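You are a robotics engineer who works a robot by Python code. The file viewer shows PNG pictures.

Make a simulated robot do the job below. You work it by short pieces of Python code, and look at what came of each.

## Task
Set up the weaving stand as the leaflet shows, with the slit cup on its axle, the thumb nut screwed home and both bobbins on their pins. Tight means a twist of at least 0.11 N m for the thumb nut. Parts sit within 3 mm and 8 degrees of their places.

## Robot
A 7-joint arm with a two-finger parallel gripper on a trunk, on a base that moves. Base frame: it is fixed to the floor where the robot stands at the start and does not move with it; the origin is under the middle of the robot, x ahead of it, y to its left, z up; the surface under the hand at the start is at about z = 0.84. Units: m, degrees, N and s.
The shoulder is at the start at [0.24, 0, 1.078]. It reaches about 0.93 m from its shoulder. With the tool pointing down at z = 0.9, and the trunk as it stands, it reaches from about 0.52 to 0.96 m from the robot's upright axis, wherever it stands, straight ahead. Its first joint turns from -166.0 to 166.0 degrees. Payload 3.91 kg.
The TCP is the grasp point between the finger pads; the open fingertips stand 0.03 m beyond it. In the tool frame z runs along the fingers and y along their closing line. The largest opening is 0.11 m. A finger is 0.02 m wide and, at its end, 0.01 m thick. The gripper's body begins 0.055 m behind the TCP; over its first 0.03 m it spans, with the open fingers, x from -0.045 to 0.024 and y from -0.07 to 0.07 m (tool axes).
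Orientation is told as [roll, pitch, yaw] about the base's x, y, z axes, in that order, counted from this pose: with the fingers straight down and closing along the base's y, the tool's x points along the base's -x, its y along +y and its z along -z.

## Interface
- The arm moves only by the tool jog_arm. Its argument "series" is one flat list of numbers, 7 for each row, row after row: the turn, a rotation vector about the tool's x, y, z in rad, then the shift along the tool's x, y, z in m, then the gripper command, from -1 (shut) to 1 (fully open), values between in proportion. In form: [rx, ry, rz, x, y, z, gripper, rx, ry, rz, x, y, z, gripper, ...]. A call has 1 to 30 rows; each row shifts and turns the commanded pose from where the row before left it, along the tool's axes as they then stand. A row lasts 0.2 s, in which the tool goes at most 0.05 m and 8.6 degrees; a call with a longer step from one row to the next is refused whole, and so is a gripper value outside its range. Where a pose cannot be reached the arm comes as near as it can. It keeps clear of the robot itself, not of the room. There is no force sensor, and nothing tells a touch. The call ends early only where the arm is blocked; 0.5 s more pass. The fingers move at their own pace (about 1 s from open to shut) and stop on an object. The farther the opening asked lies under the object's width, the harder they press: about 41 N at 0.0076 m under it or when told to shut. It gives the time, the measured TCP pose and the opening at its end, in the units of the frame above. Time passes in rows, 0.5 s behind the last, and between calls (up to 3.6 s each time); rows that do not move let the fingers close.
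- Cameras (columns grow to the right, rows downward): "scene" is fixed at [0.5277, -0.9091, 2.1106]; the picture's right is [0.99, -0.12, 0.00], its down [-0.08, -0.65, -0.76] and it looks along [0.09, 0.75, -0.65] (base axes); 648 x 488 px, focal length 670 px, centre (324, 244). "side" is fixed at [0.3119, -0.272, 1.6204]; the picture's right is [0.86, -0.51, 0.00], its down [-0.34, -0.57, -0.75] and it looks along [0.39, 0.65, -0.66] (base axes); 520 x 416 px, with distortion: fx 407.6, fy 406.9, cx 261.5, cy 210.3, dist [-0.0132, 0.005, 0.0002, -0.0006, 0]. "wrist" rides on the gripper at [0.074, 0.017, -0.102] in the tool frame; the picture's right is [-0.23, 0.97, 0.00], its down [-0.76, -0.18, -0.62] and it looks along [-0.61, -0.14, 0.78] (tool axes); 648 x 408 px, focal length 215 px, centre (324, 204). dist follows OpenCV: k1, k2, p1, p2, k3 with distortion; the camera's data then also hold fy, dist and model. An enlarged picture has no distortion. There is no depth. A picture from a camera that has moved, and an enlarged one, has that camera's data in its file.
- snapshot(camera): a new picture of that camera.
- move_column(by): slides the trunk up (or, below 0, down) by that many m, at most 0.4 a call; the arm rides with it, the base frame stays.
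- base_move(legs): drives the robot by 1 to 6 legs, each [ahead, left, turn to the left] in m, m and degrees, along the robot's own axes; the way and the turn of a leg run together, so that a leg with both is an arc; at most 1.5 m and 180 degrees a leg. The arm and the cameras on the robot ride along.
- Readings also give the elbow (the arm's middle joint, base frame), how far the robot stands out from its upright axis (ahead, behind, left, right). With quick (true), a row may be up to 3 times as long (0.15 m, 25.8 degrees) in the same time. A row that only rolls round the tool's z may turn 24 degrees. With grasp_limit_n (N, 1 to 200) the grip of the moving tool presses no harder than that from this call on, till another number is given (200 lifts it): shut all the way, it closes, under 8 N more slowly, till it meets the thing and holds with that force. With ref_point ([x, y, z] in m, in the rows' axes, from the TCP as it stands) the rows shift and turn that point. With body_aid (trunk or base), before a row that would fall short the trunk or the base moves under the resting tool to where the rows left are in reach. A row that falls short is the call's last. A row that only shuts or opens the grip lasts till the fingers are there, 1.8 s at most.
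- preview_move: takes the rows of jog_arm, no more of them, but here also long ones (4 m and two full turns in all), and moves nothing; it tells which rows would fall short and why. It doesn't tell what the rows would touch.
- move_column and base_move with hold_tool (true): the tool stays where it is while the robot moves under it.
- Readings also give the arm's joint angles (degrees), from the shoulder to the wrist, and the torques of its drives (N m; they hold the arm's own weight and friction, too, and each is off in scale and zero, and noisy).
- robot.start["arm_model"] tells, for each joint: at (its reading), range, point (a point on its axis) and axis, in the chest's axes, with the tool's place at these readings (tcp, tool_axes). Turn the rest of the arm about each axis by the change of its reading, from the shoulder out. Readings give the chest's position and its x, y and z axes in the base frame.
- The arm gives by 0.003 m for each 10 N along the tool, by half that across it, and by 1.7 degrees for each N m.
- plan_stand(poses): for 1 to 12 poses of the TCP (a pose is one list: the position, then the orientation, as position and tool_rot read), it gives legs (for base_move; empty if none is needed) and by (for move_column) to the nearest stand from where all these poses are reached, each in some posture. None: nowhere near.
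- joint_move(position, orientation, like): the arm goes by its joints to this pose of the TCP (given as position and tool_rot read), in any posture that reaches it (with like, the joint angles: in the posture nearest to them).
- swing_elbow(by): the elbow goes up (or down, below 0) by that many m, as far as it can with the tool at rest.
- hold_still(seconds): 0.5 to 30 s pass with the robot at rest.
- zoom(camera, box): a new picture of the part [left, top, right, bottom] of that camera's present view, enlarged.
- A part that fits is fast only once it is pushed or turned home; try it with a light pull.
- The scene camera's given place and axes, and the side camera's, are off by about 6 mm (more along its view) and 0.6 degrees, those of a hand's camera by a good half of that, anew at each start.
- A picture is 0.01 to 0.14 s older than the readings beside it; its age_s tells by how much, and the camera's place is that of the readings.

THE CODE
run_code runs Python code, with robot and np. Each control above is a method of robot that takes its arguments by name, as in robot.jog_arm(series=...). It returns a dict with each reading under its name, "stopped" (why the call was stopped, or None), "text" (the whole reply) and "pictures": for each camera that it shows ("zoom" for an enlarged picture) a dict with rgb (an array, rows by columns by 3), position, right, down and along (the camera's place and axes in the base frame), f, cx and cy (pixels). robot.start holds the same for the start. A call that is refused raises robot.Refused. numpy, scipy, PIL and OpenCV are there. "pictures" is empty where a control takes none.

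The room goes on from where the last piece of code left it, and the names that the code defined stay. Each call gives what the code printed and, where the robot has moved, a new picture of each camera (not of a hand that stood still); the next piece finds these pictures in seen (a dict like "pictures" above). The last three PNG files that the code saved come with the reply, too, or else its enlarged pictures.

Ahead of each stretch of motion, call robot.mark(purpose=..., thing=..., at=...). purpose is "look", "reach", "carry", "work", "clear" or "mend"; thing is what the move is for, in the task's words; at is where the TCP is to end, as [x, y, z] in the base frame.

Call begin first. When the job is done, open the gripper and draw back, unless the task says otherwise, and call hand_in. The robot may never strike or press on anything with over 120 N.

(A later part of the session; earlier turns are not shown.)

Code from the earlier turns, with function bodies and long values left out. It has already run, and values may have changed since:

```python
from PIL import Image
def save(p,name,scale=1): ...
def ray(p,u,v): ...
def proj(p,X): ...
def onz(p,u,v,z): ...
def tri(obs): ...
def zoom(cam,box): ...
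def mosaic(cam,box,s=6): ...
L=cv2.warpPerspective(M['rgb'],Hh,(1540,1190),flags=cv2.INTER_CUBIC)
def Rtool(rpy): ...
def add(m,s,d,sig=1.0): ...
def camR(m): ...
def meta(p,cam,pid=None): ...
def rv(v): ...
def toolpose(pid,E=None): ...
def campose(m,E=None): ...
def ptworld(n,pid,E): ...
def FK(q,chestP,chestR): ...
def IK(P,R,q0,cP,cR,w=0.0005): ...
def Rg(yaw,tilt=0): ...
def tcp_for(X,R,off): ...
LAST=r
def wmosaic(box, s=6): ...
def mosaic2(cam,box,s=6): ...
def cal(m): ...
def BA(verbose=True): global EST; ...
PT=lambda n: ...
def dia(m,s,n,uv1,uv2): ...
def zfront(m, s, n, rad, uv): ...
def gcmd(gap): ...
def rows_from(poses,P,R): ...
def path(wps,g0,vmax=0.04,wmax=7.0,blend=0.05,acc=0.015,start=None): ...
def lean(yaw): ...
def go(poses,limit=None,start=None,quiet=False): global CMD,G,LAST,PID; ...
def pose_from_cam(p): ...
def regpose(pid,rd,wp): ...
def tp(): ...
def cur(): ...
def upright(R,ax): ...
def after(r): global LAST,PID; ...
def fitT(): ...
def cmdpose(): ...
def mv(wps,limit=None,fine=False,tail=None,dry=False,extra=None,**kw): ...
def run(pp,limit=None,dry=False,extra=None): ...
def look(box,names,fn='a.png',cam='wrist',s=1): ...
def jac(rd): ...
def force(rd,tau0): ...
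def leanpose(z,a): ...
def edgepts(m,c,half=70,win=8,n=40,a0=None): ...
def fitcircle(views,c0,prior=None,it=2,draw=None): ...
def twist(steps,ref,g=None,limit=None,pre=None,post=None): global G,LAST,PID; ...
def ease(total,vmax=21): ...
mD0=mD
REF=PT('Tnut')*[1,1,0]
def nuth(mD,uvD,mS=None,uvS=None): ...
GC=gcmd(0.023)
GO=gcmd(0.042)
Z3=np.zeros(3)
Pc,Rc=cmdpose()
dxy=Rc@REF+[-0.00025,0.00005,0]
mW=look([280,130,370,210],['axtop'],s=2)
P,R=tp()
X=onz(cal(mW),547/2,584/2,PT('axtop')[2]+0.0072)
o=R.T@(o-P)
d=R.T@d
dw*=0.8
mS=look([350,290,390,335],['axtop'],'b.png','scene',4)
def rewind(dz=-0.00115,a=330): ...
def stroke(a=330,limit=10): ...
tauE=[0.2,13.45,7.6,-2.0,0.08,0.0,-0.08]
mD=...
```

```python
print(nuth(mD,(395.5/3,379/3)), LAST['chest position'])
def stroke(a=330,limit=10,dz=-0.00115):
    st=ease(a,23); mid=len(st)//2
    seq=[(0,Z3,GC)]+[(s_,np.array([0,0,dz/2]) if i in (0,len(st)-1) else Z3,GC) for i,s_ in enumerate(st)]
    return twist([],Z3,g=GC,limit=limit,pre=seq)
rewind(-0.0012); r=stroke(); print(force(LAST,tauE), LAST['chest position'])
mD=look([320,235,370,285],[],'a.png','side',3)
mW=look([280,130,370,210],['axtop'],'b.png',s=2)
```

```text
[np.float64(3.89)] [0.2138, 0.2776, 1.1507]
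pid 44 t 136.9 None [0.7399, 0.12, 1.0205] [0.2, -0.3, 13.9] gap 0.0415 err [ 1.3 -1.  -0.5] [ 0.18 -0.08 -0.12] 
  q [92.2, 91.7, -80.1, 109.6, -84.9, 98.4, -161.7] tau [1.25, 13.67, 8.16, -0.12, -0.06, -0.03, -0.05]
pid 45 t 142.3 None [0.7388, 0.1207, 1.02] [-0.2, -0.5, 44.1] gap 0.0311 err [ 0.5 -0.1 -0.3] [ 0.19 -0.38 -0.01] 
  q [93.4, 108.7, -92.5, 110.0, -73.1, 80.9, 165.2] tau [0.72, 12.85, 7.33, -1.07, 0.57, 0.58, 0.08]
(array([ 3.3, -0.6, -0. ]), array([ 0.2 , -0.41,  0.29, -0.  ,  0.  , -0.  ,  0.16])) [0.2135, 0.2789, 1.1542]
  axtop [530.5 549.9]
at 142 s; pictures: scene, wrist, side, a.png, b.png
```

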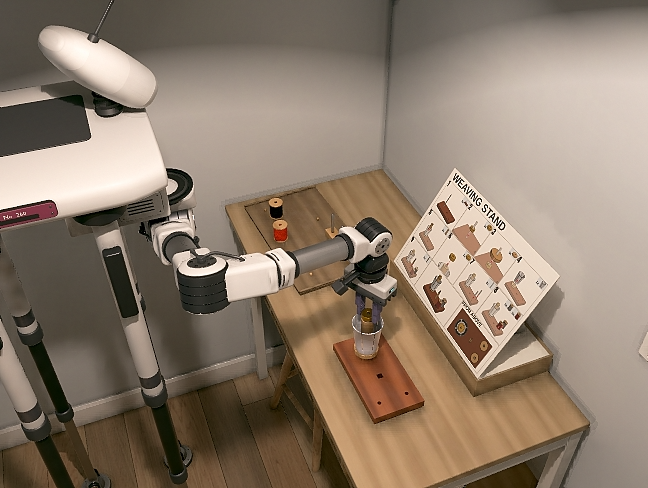

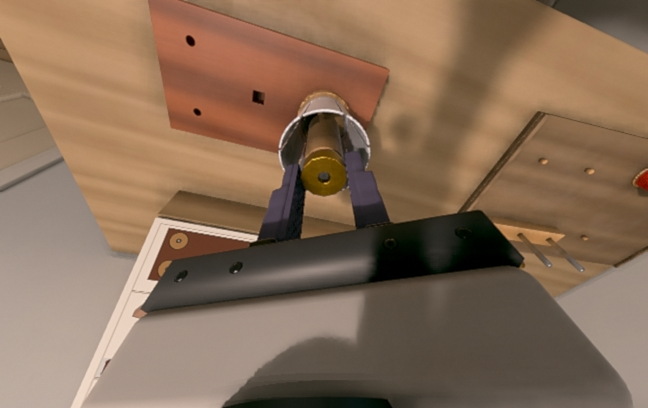

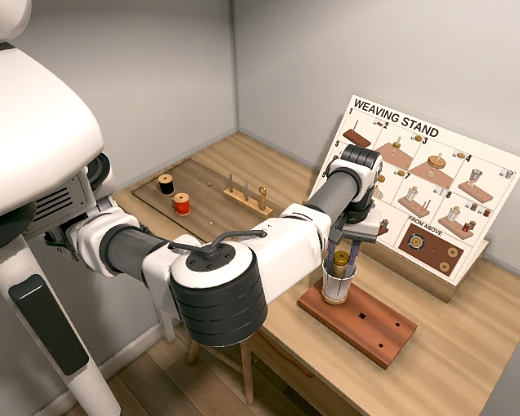

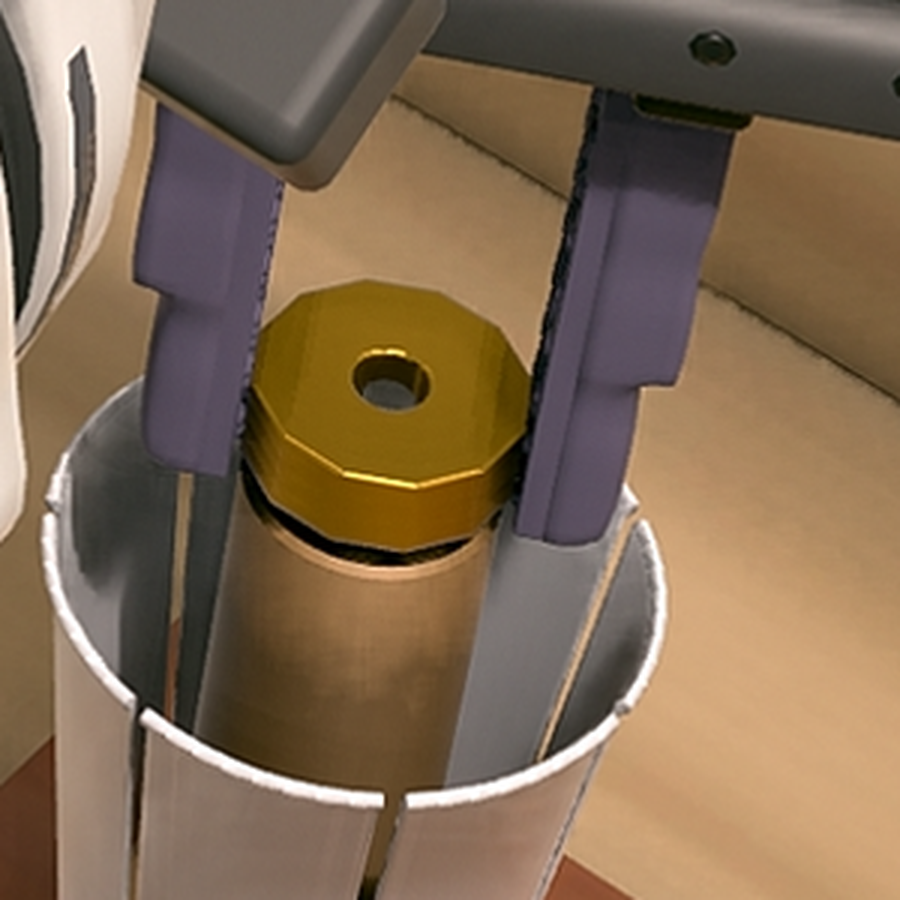

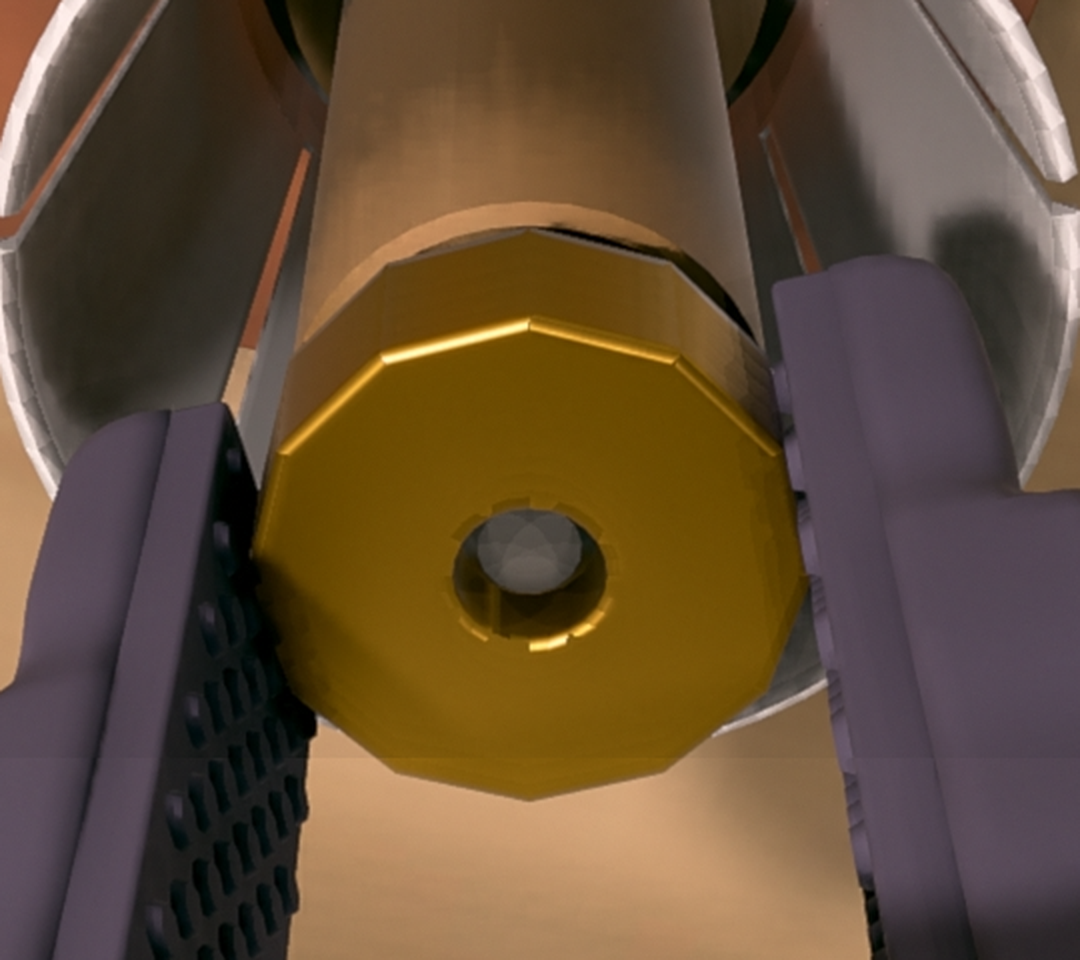

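```python
T7=[LAST['joint torques']]
for k in range(4):
    r_=robot.hold_still(seconds=0.5); T7.append(r_['joint torques'])
print(np.array(T7)[:,6],np.mean(T7,0).round(2),r_['finger_gap'])
mS=look([320,295,440,435],['cNL','cFL','cNR','cFR','hn','hf','axtop'],'a.png','scene',1.5)
mD=look([290,245,425,375],['cNL','cFL','cNR','cFR','hn','hf','axtop'],'b.png','side',1.5)
```

```text
[0.08 0.07 0.08 0.08 0.07] [ 0.95 12.91  7.4  -1.2   0.53  0.54  0.08] 0.031
  cNL [121.1 443.2]
  cFL [535.  309.9]
  cNR [ 492.7 1113.7]
  cFR [943.3 950.2]
  hn [536.6 973.2]
  hf [781.4 885.6]
  axtop [434.5 173.2]
  cNL [ 73.6 492. ]
  cFL [365.7 215.5]
  cNR [ 888.7 1087.8]
  cFR [1157.9  727. ]
  hn [823.9 909.8]
  hf [974.2 719.1]
  axtop [466.1 111.2]
at 144 s; pictures: scene, wrist, side, a.png, b.png
```

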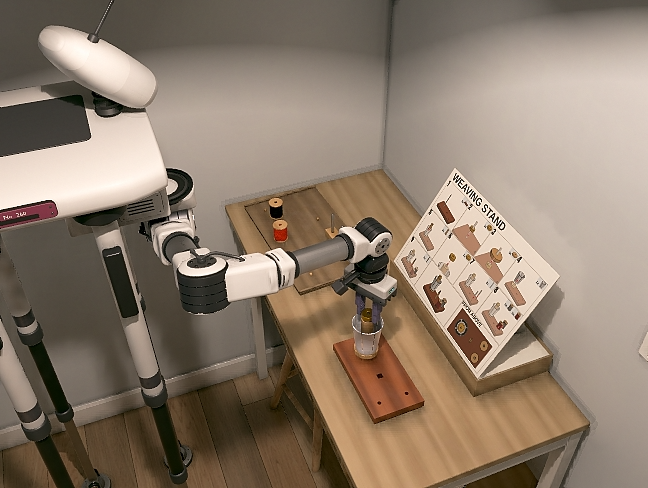

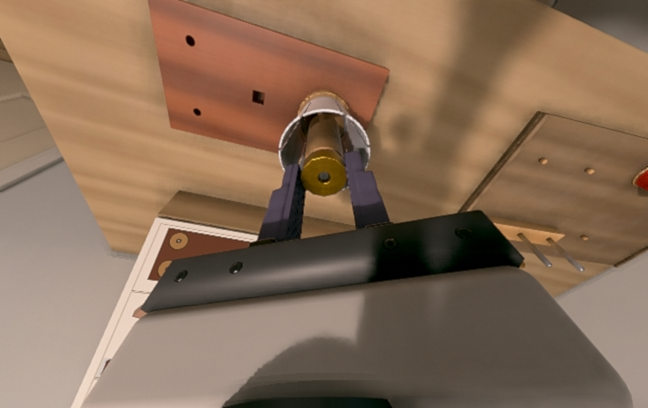

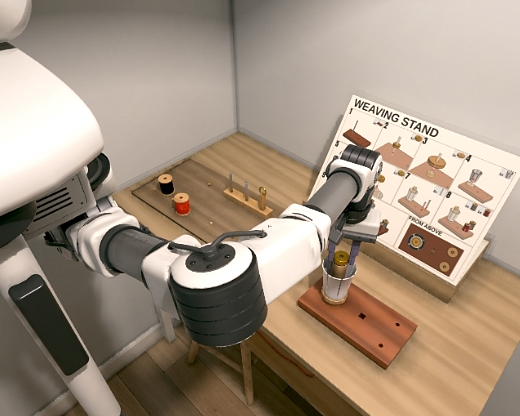

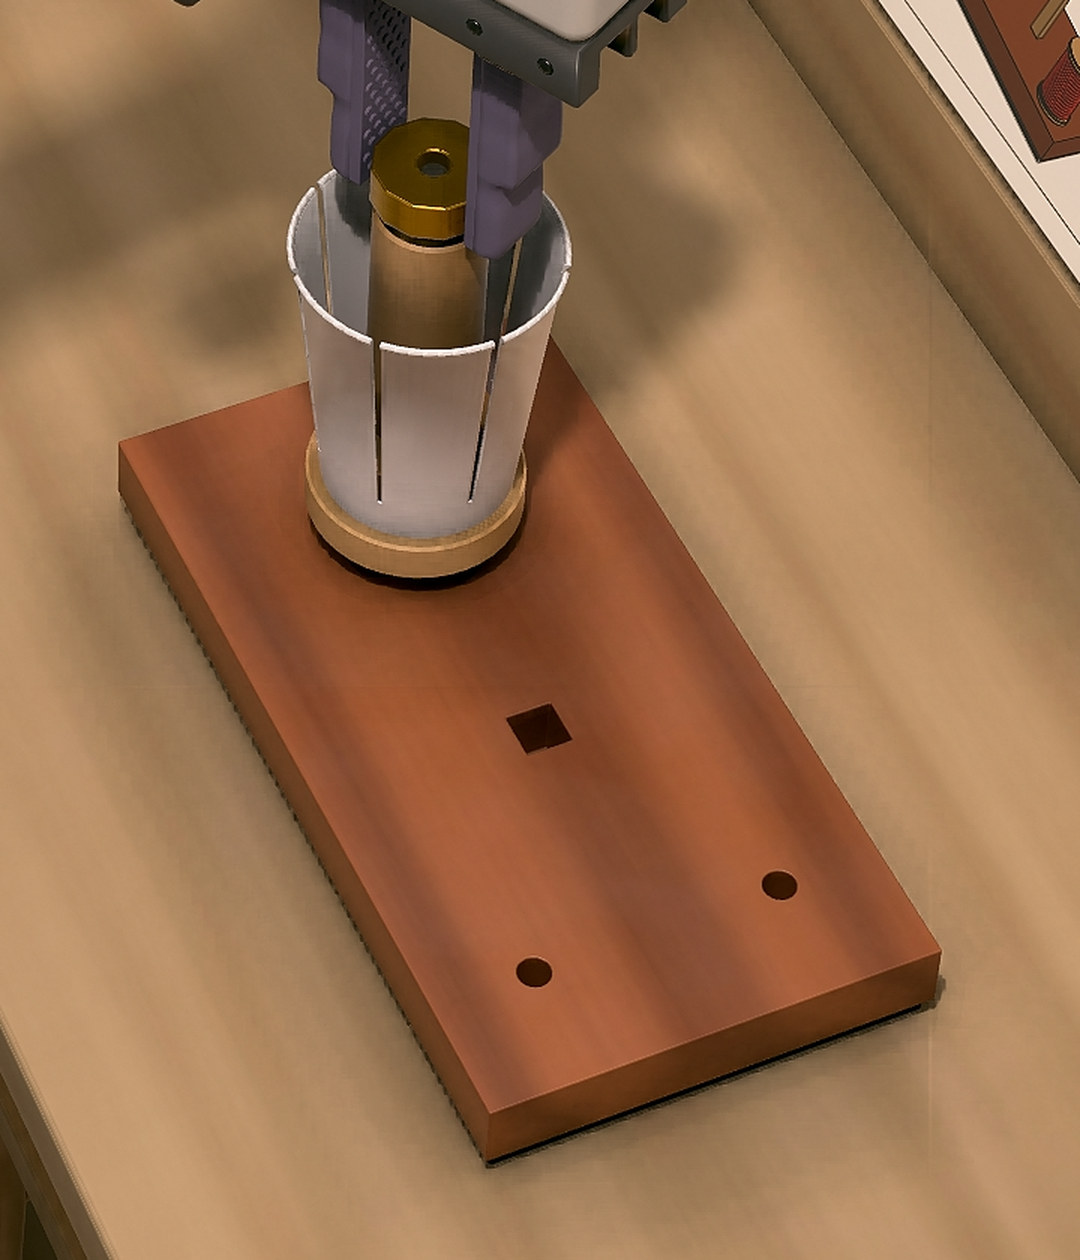

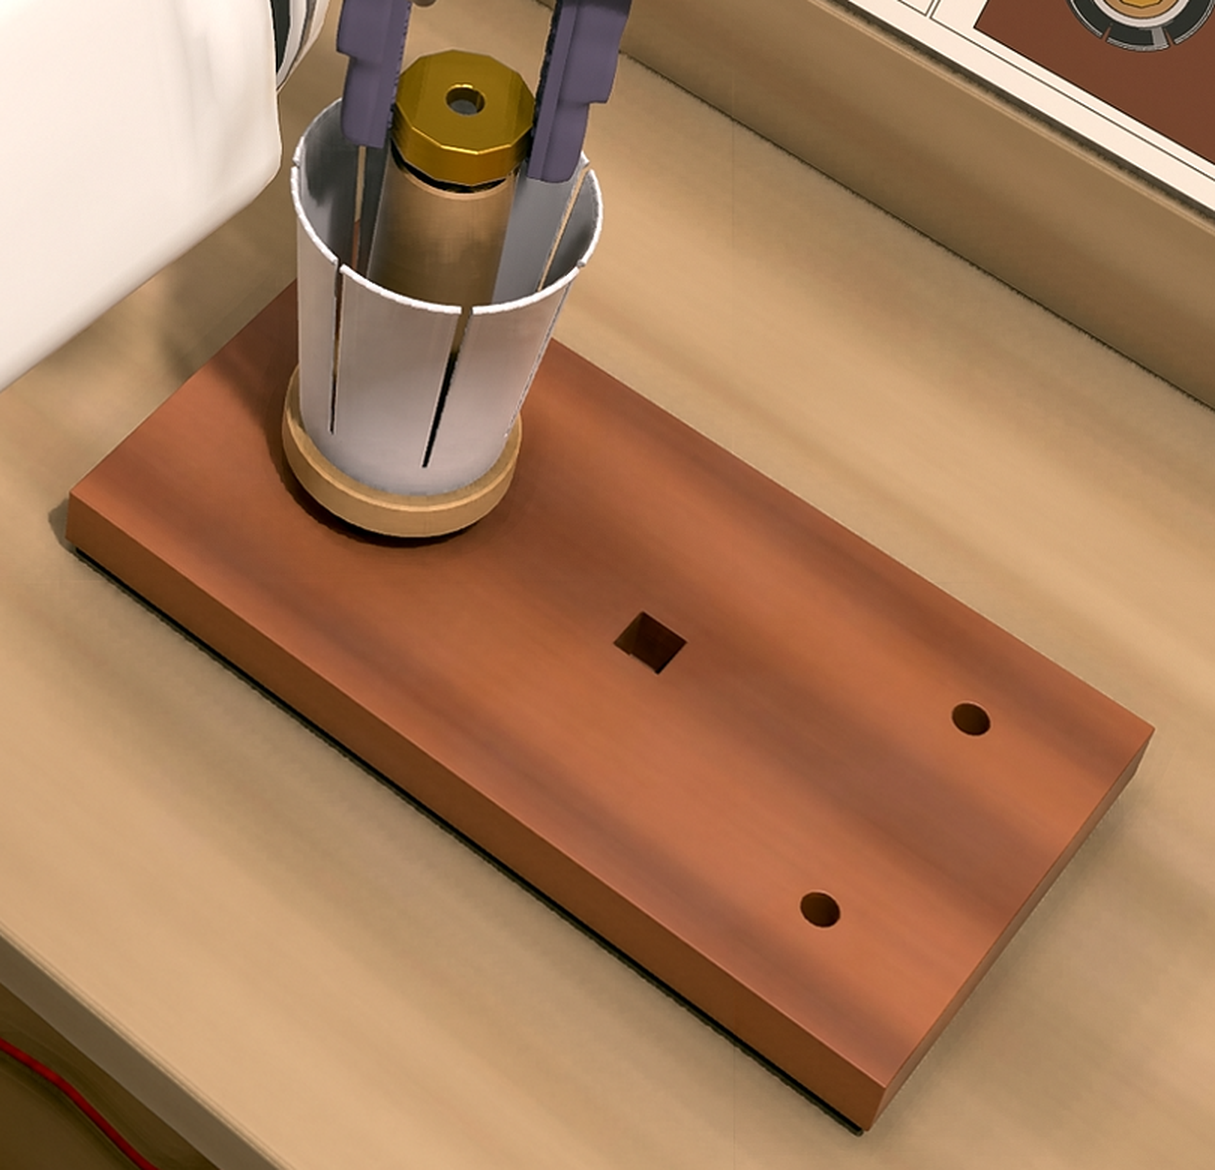

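```python
z=zoom('wrist',[304,165,344,190]); a=z['rgb'].astype(float); a=np.clip((a-20)*2.2,0,255).astype(np.uint8); Image.fromarray(a).resize((1296,816),Image.LANCZOS).save('a.png')
Lf=mosaic2('side',[355,190,385,225]) 
Image.fromarray(L).crop((520,825,680,1035)).resize((800,1050),Image.LANCZOS).save('b.png')
mS=look([355,300,381,330],[],'c.png','scene',6)
```

```text
at 144 s; pictures: a.png, b.png, c.png
```

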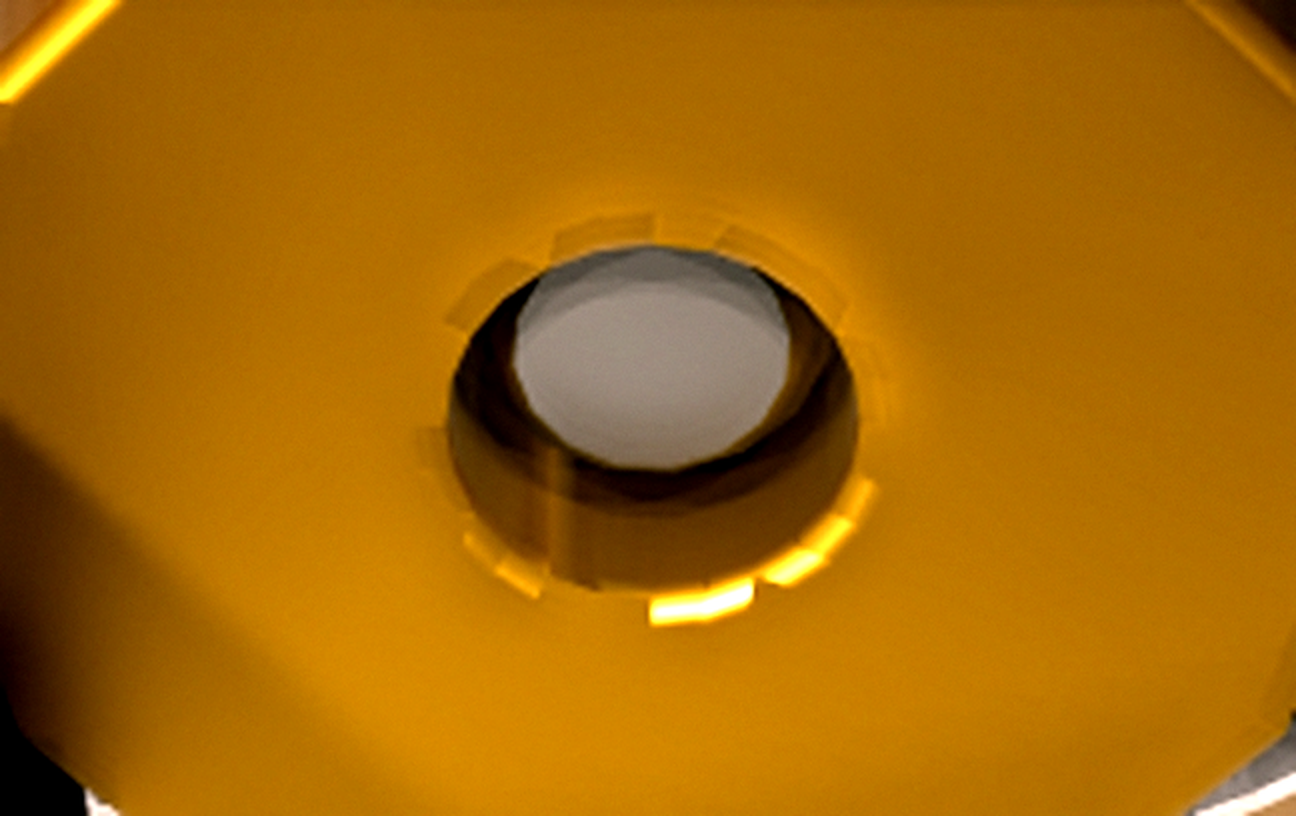

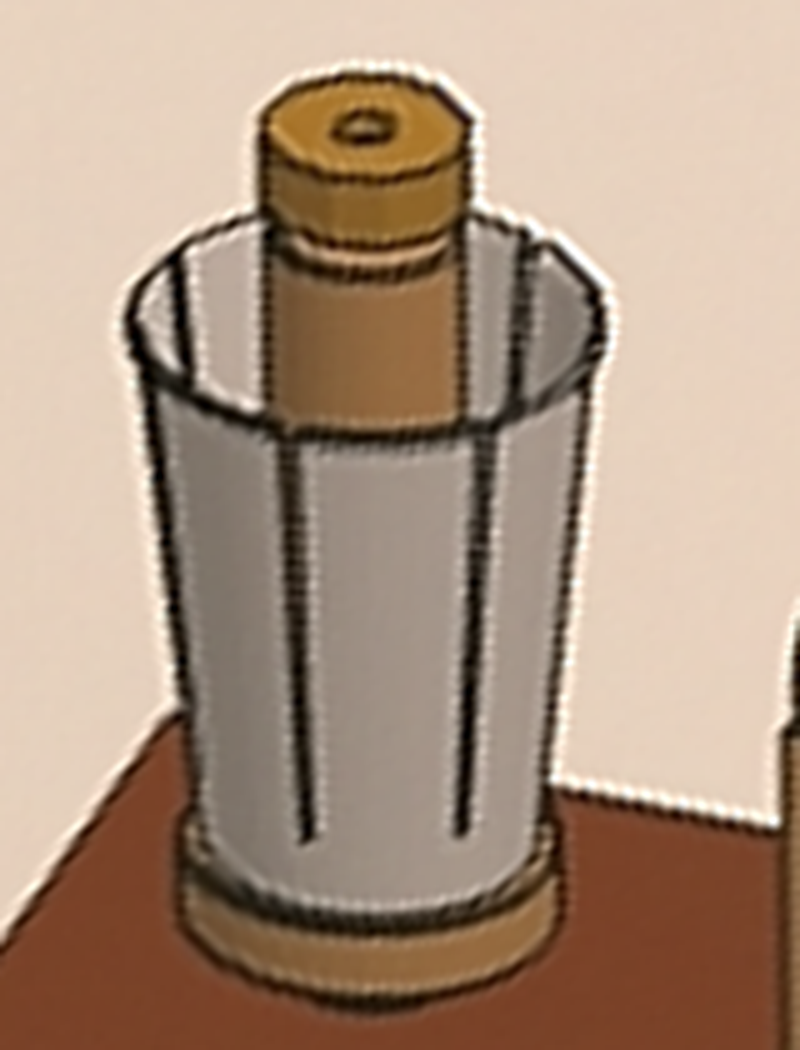

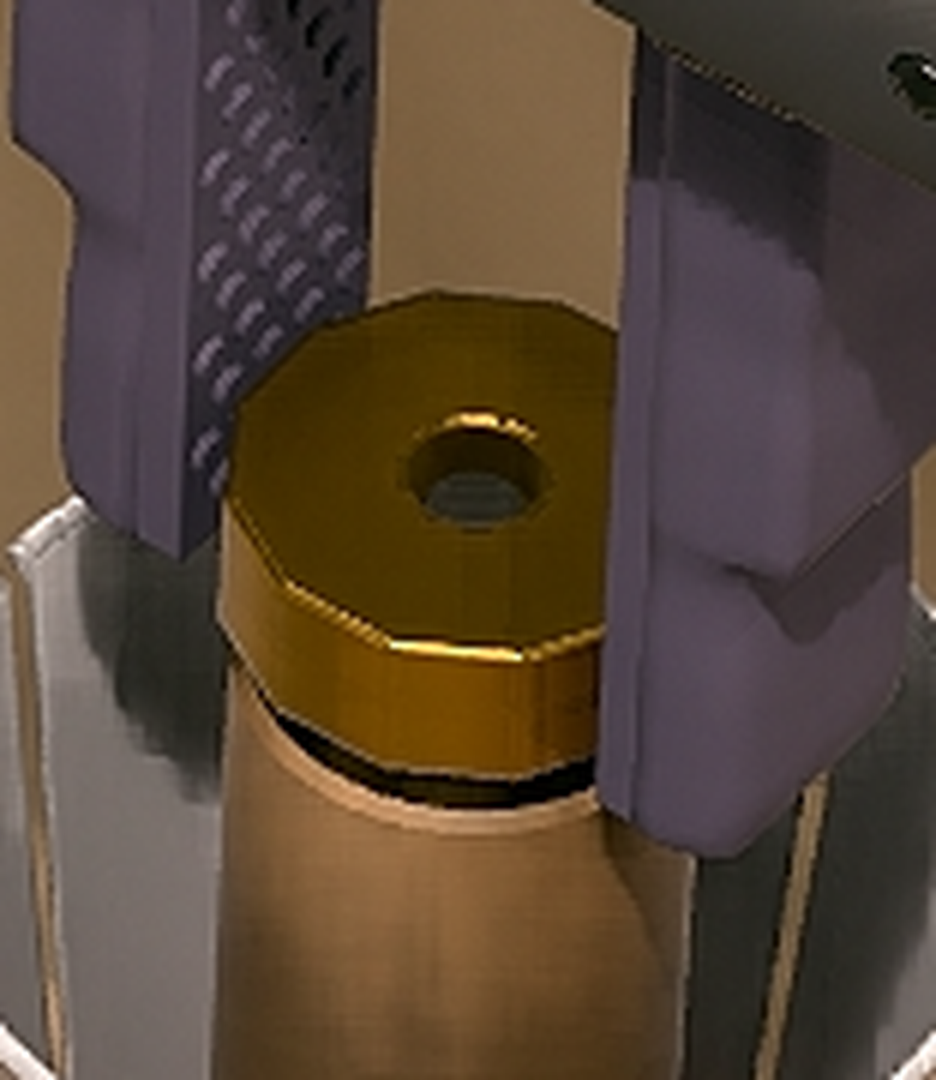

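```python
mDa=look([330,243,355,270],[],'a.png','side',6)
r=twist([2,2],Z3)
mDb=look([330,243,355,270],[],'b.png','side',6)
a=np.hstack([mDa['img'],mDb['img']]); Image.fromarray(a).resize((a.shape[1]*5,a.shape[0]*5),Image.LANCZOS).save('a.png')
mW=look([280,130,370,210],['axtop'],'b.png',s=2)
```

```text
pid 46 t 145.0 None [0.7386, 0.1204, 1.0197] [0.1, -0.5, 40.3] gap 0.0313 err [0.6 0.2 0.3] [ 0.2  -0.44  0.23] 
  q [93.4, 109.1, -92.9, 109.9, -72.8, 80.5, 168.7] tau [0.49, 12.39, 6.55, -1.09, 0.62, 0.54, 0.08]
  axtop [525.8 541.3]
at 145 s; pictures: scene, wrist, side, a.png, b.png
```

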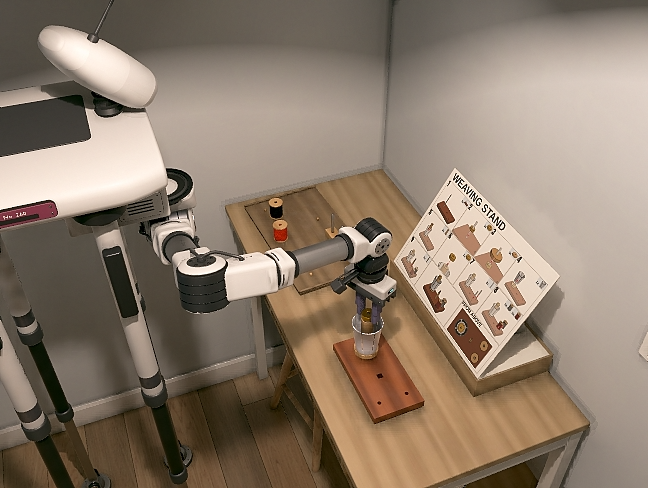

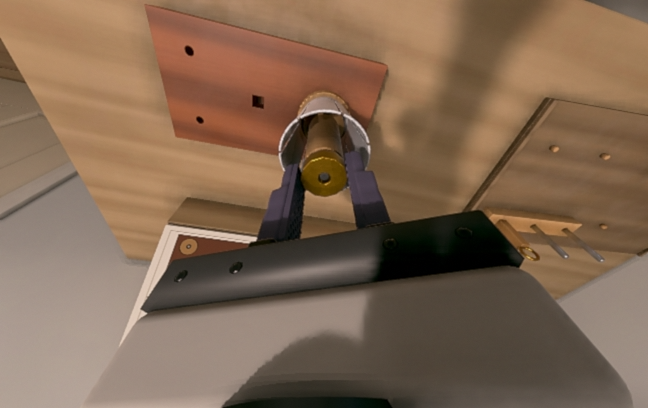

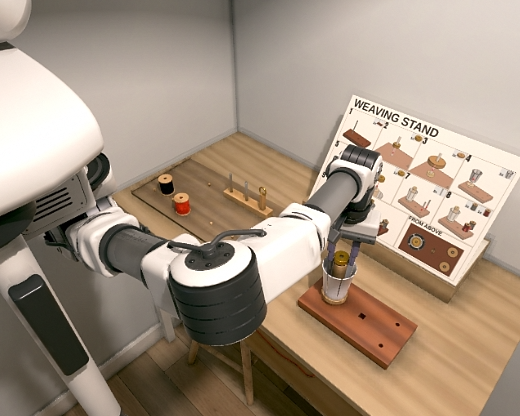

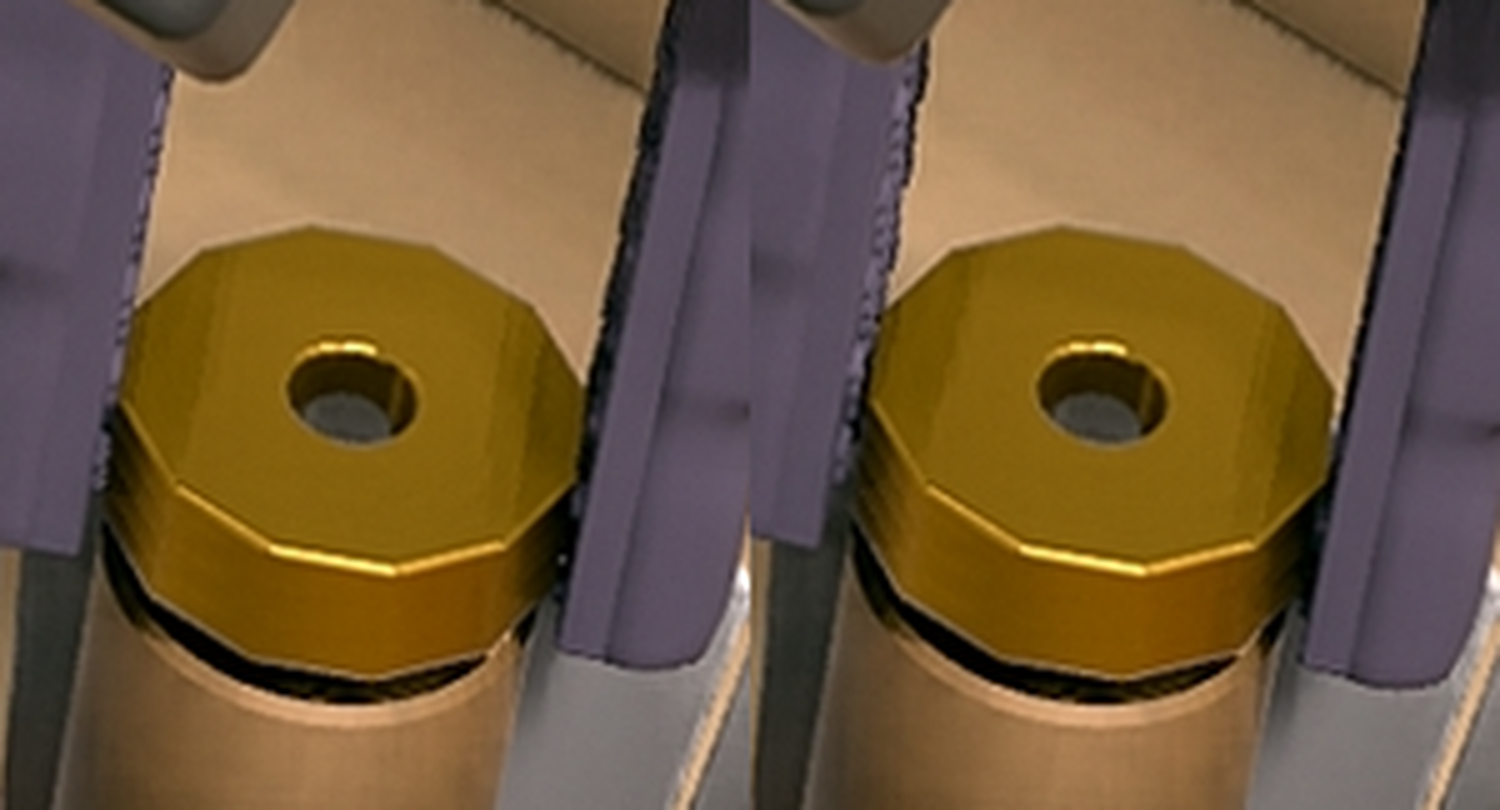

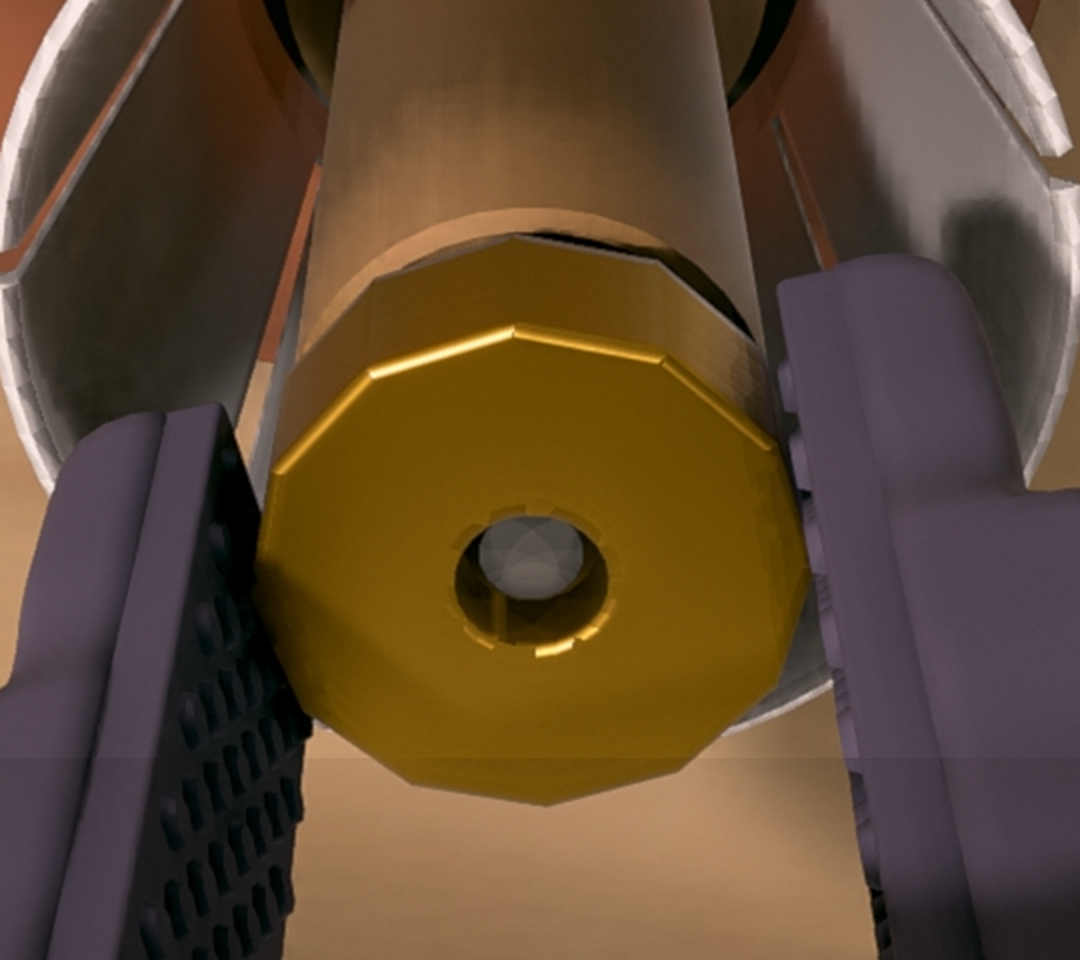

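```python
r=twist([1.25,1.25],Z3,limit=18,pre=[(0,Z3,GC),(0,Z3,GC)])
mDc=look([330,243,355,270],[],'b.png','side',6)
a=np.hstack([mDb['img'],mDc['img']]); Image.fromarray(a).resize((a.shape[1]*5,a.shape[0]*5),Image.LANCZOS).save('b.png')
```

```text
pid 47 t 146.0 None [0.7388, 0.1206, 1.0196] [-0.1, -0.1, 38.1] gap 0.0312 err [ 1.2 -0.5 -1.2] [-0.19 -0.24  0.52] 
  q [93.1, 109.5, -93.2, 109.9, -72.7, 80.5, 171.0] tau [0.65, 13.02, 6.67, -1.78, 0.33, 0.18, 0.11]
at 146 s; pictures: scene, wrist, side, b.png
```

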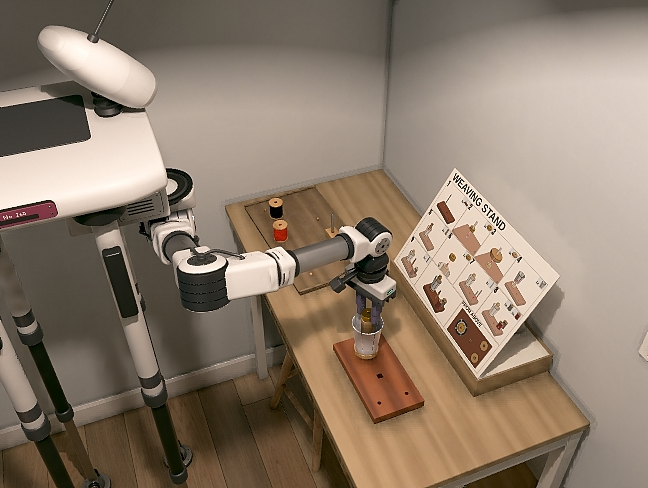

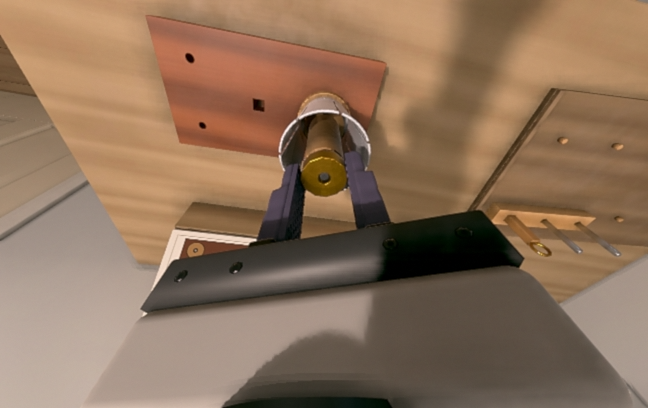

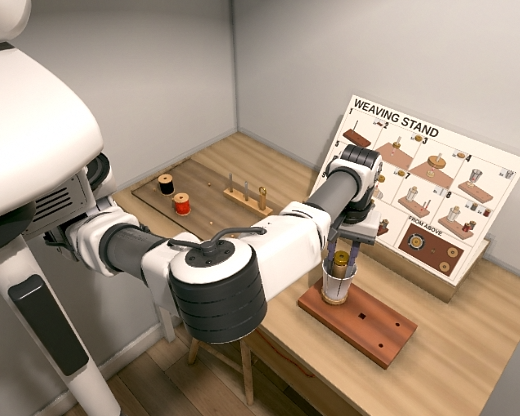

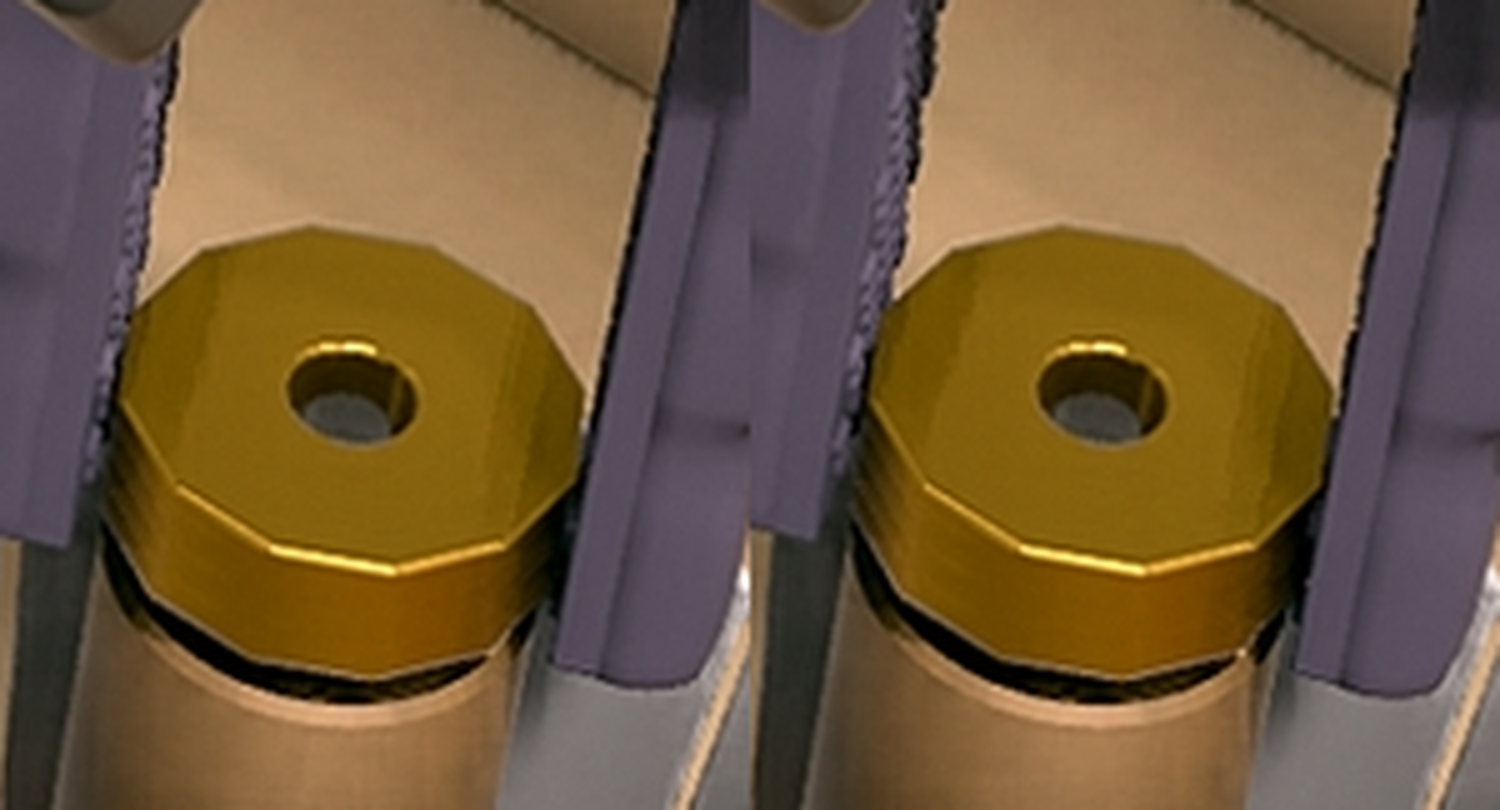

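```python
r=twist([-4.5,-4.5],Z3,g=gcmd(0.036),pre=[(0,Z3,gcmd(0.036))]); idle=r['joint torques'][6]
r=twist([1,1],Z3,g=GC,limit=30,pre=[(0,Z3,GC)])
print('over idle',r['joint torques'][6]+0.05, idle)
if r['joint torques'][6]<0.2:
    r=twist([1,1],Z3,g=GC)
mDd=look([330,243,355,270],[],'b.png','side',6)
a=np.hstack([mDc['img'],mDd['img']]); Image.fromarray(a).resize((a.shape[1]*5,a.shape[0]*5),Image.LANCZOS).save('b.png')
mS=look([320,295,440,435],['cNL','cFL','cNR','cFR','hn','hf','axtop'],'a.png','scene',1.5)
```

```text
pid 48 t 147.4 None [0.7392, 0.1213, 1.019] [0.0, -0.1, 46.7] gap 0.0362 err [ 1.3  0.6 -0.9] [-0.08 -0.14  0.1 ] 
  q [93.1, 108.7, -92.8, 109.9, -73.2, 81.2, 162.7] tau [0.75, 13.75, 8.16, -2.18, 0.06, 0.08, -0.07]
pid 49 t 149.0 None [0.7396, 0.1215, 1.0194] [0.0, -0.1, 45.2] gap 0.0309 err [ 1.  -0.1  0.1] [-0.26 -0.13  0.49] 
  q [93.0, 108.9, -92.9, 109.9, -73.1, 81.0, 164.3] tau [-0.31, 13.0, 7.59, -1.71, 0.56, -0.08, 0.36]
over idle 0.41 -0.07
  cNL [121.1 443.2]
  cFL [535.  309.9]
  cNR [ 492.7 1113.7]
  cFR [943.3 950.2]
  hn [536.6 973.2]
  hf [781.4 885.6]
  axtop [434.5 173.2]
at 149 s; pictures: scene, wrist, side, b.png, a.png
```

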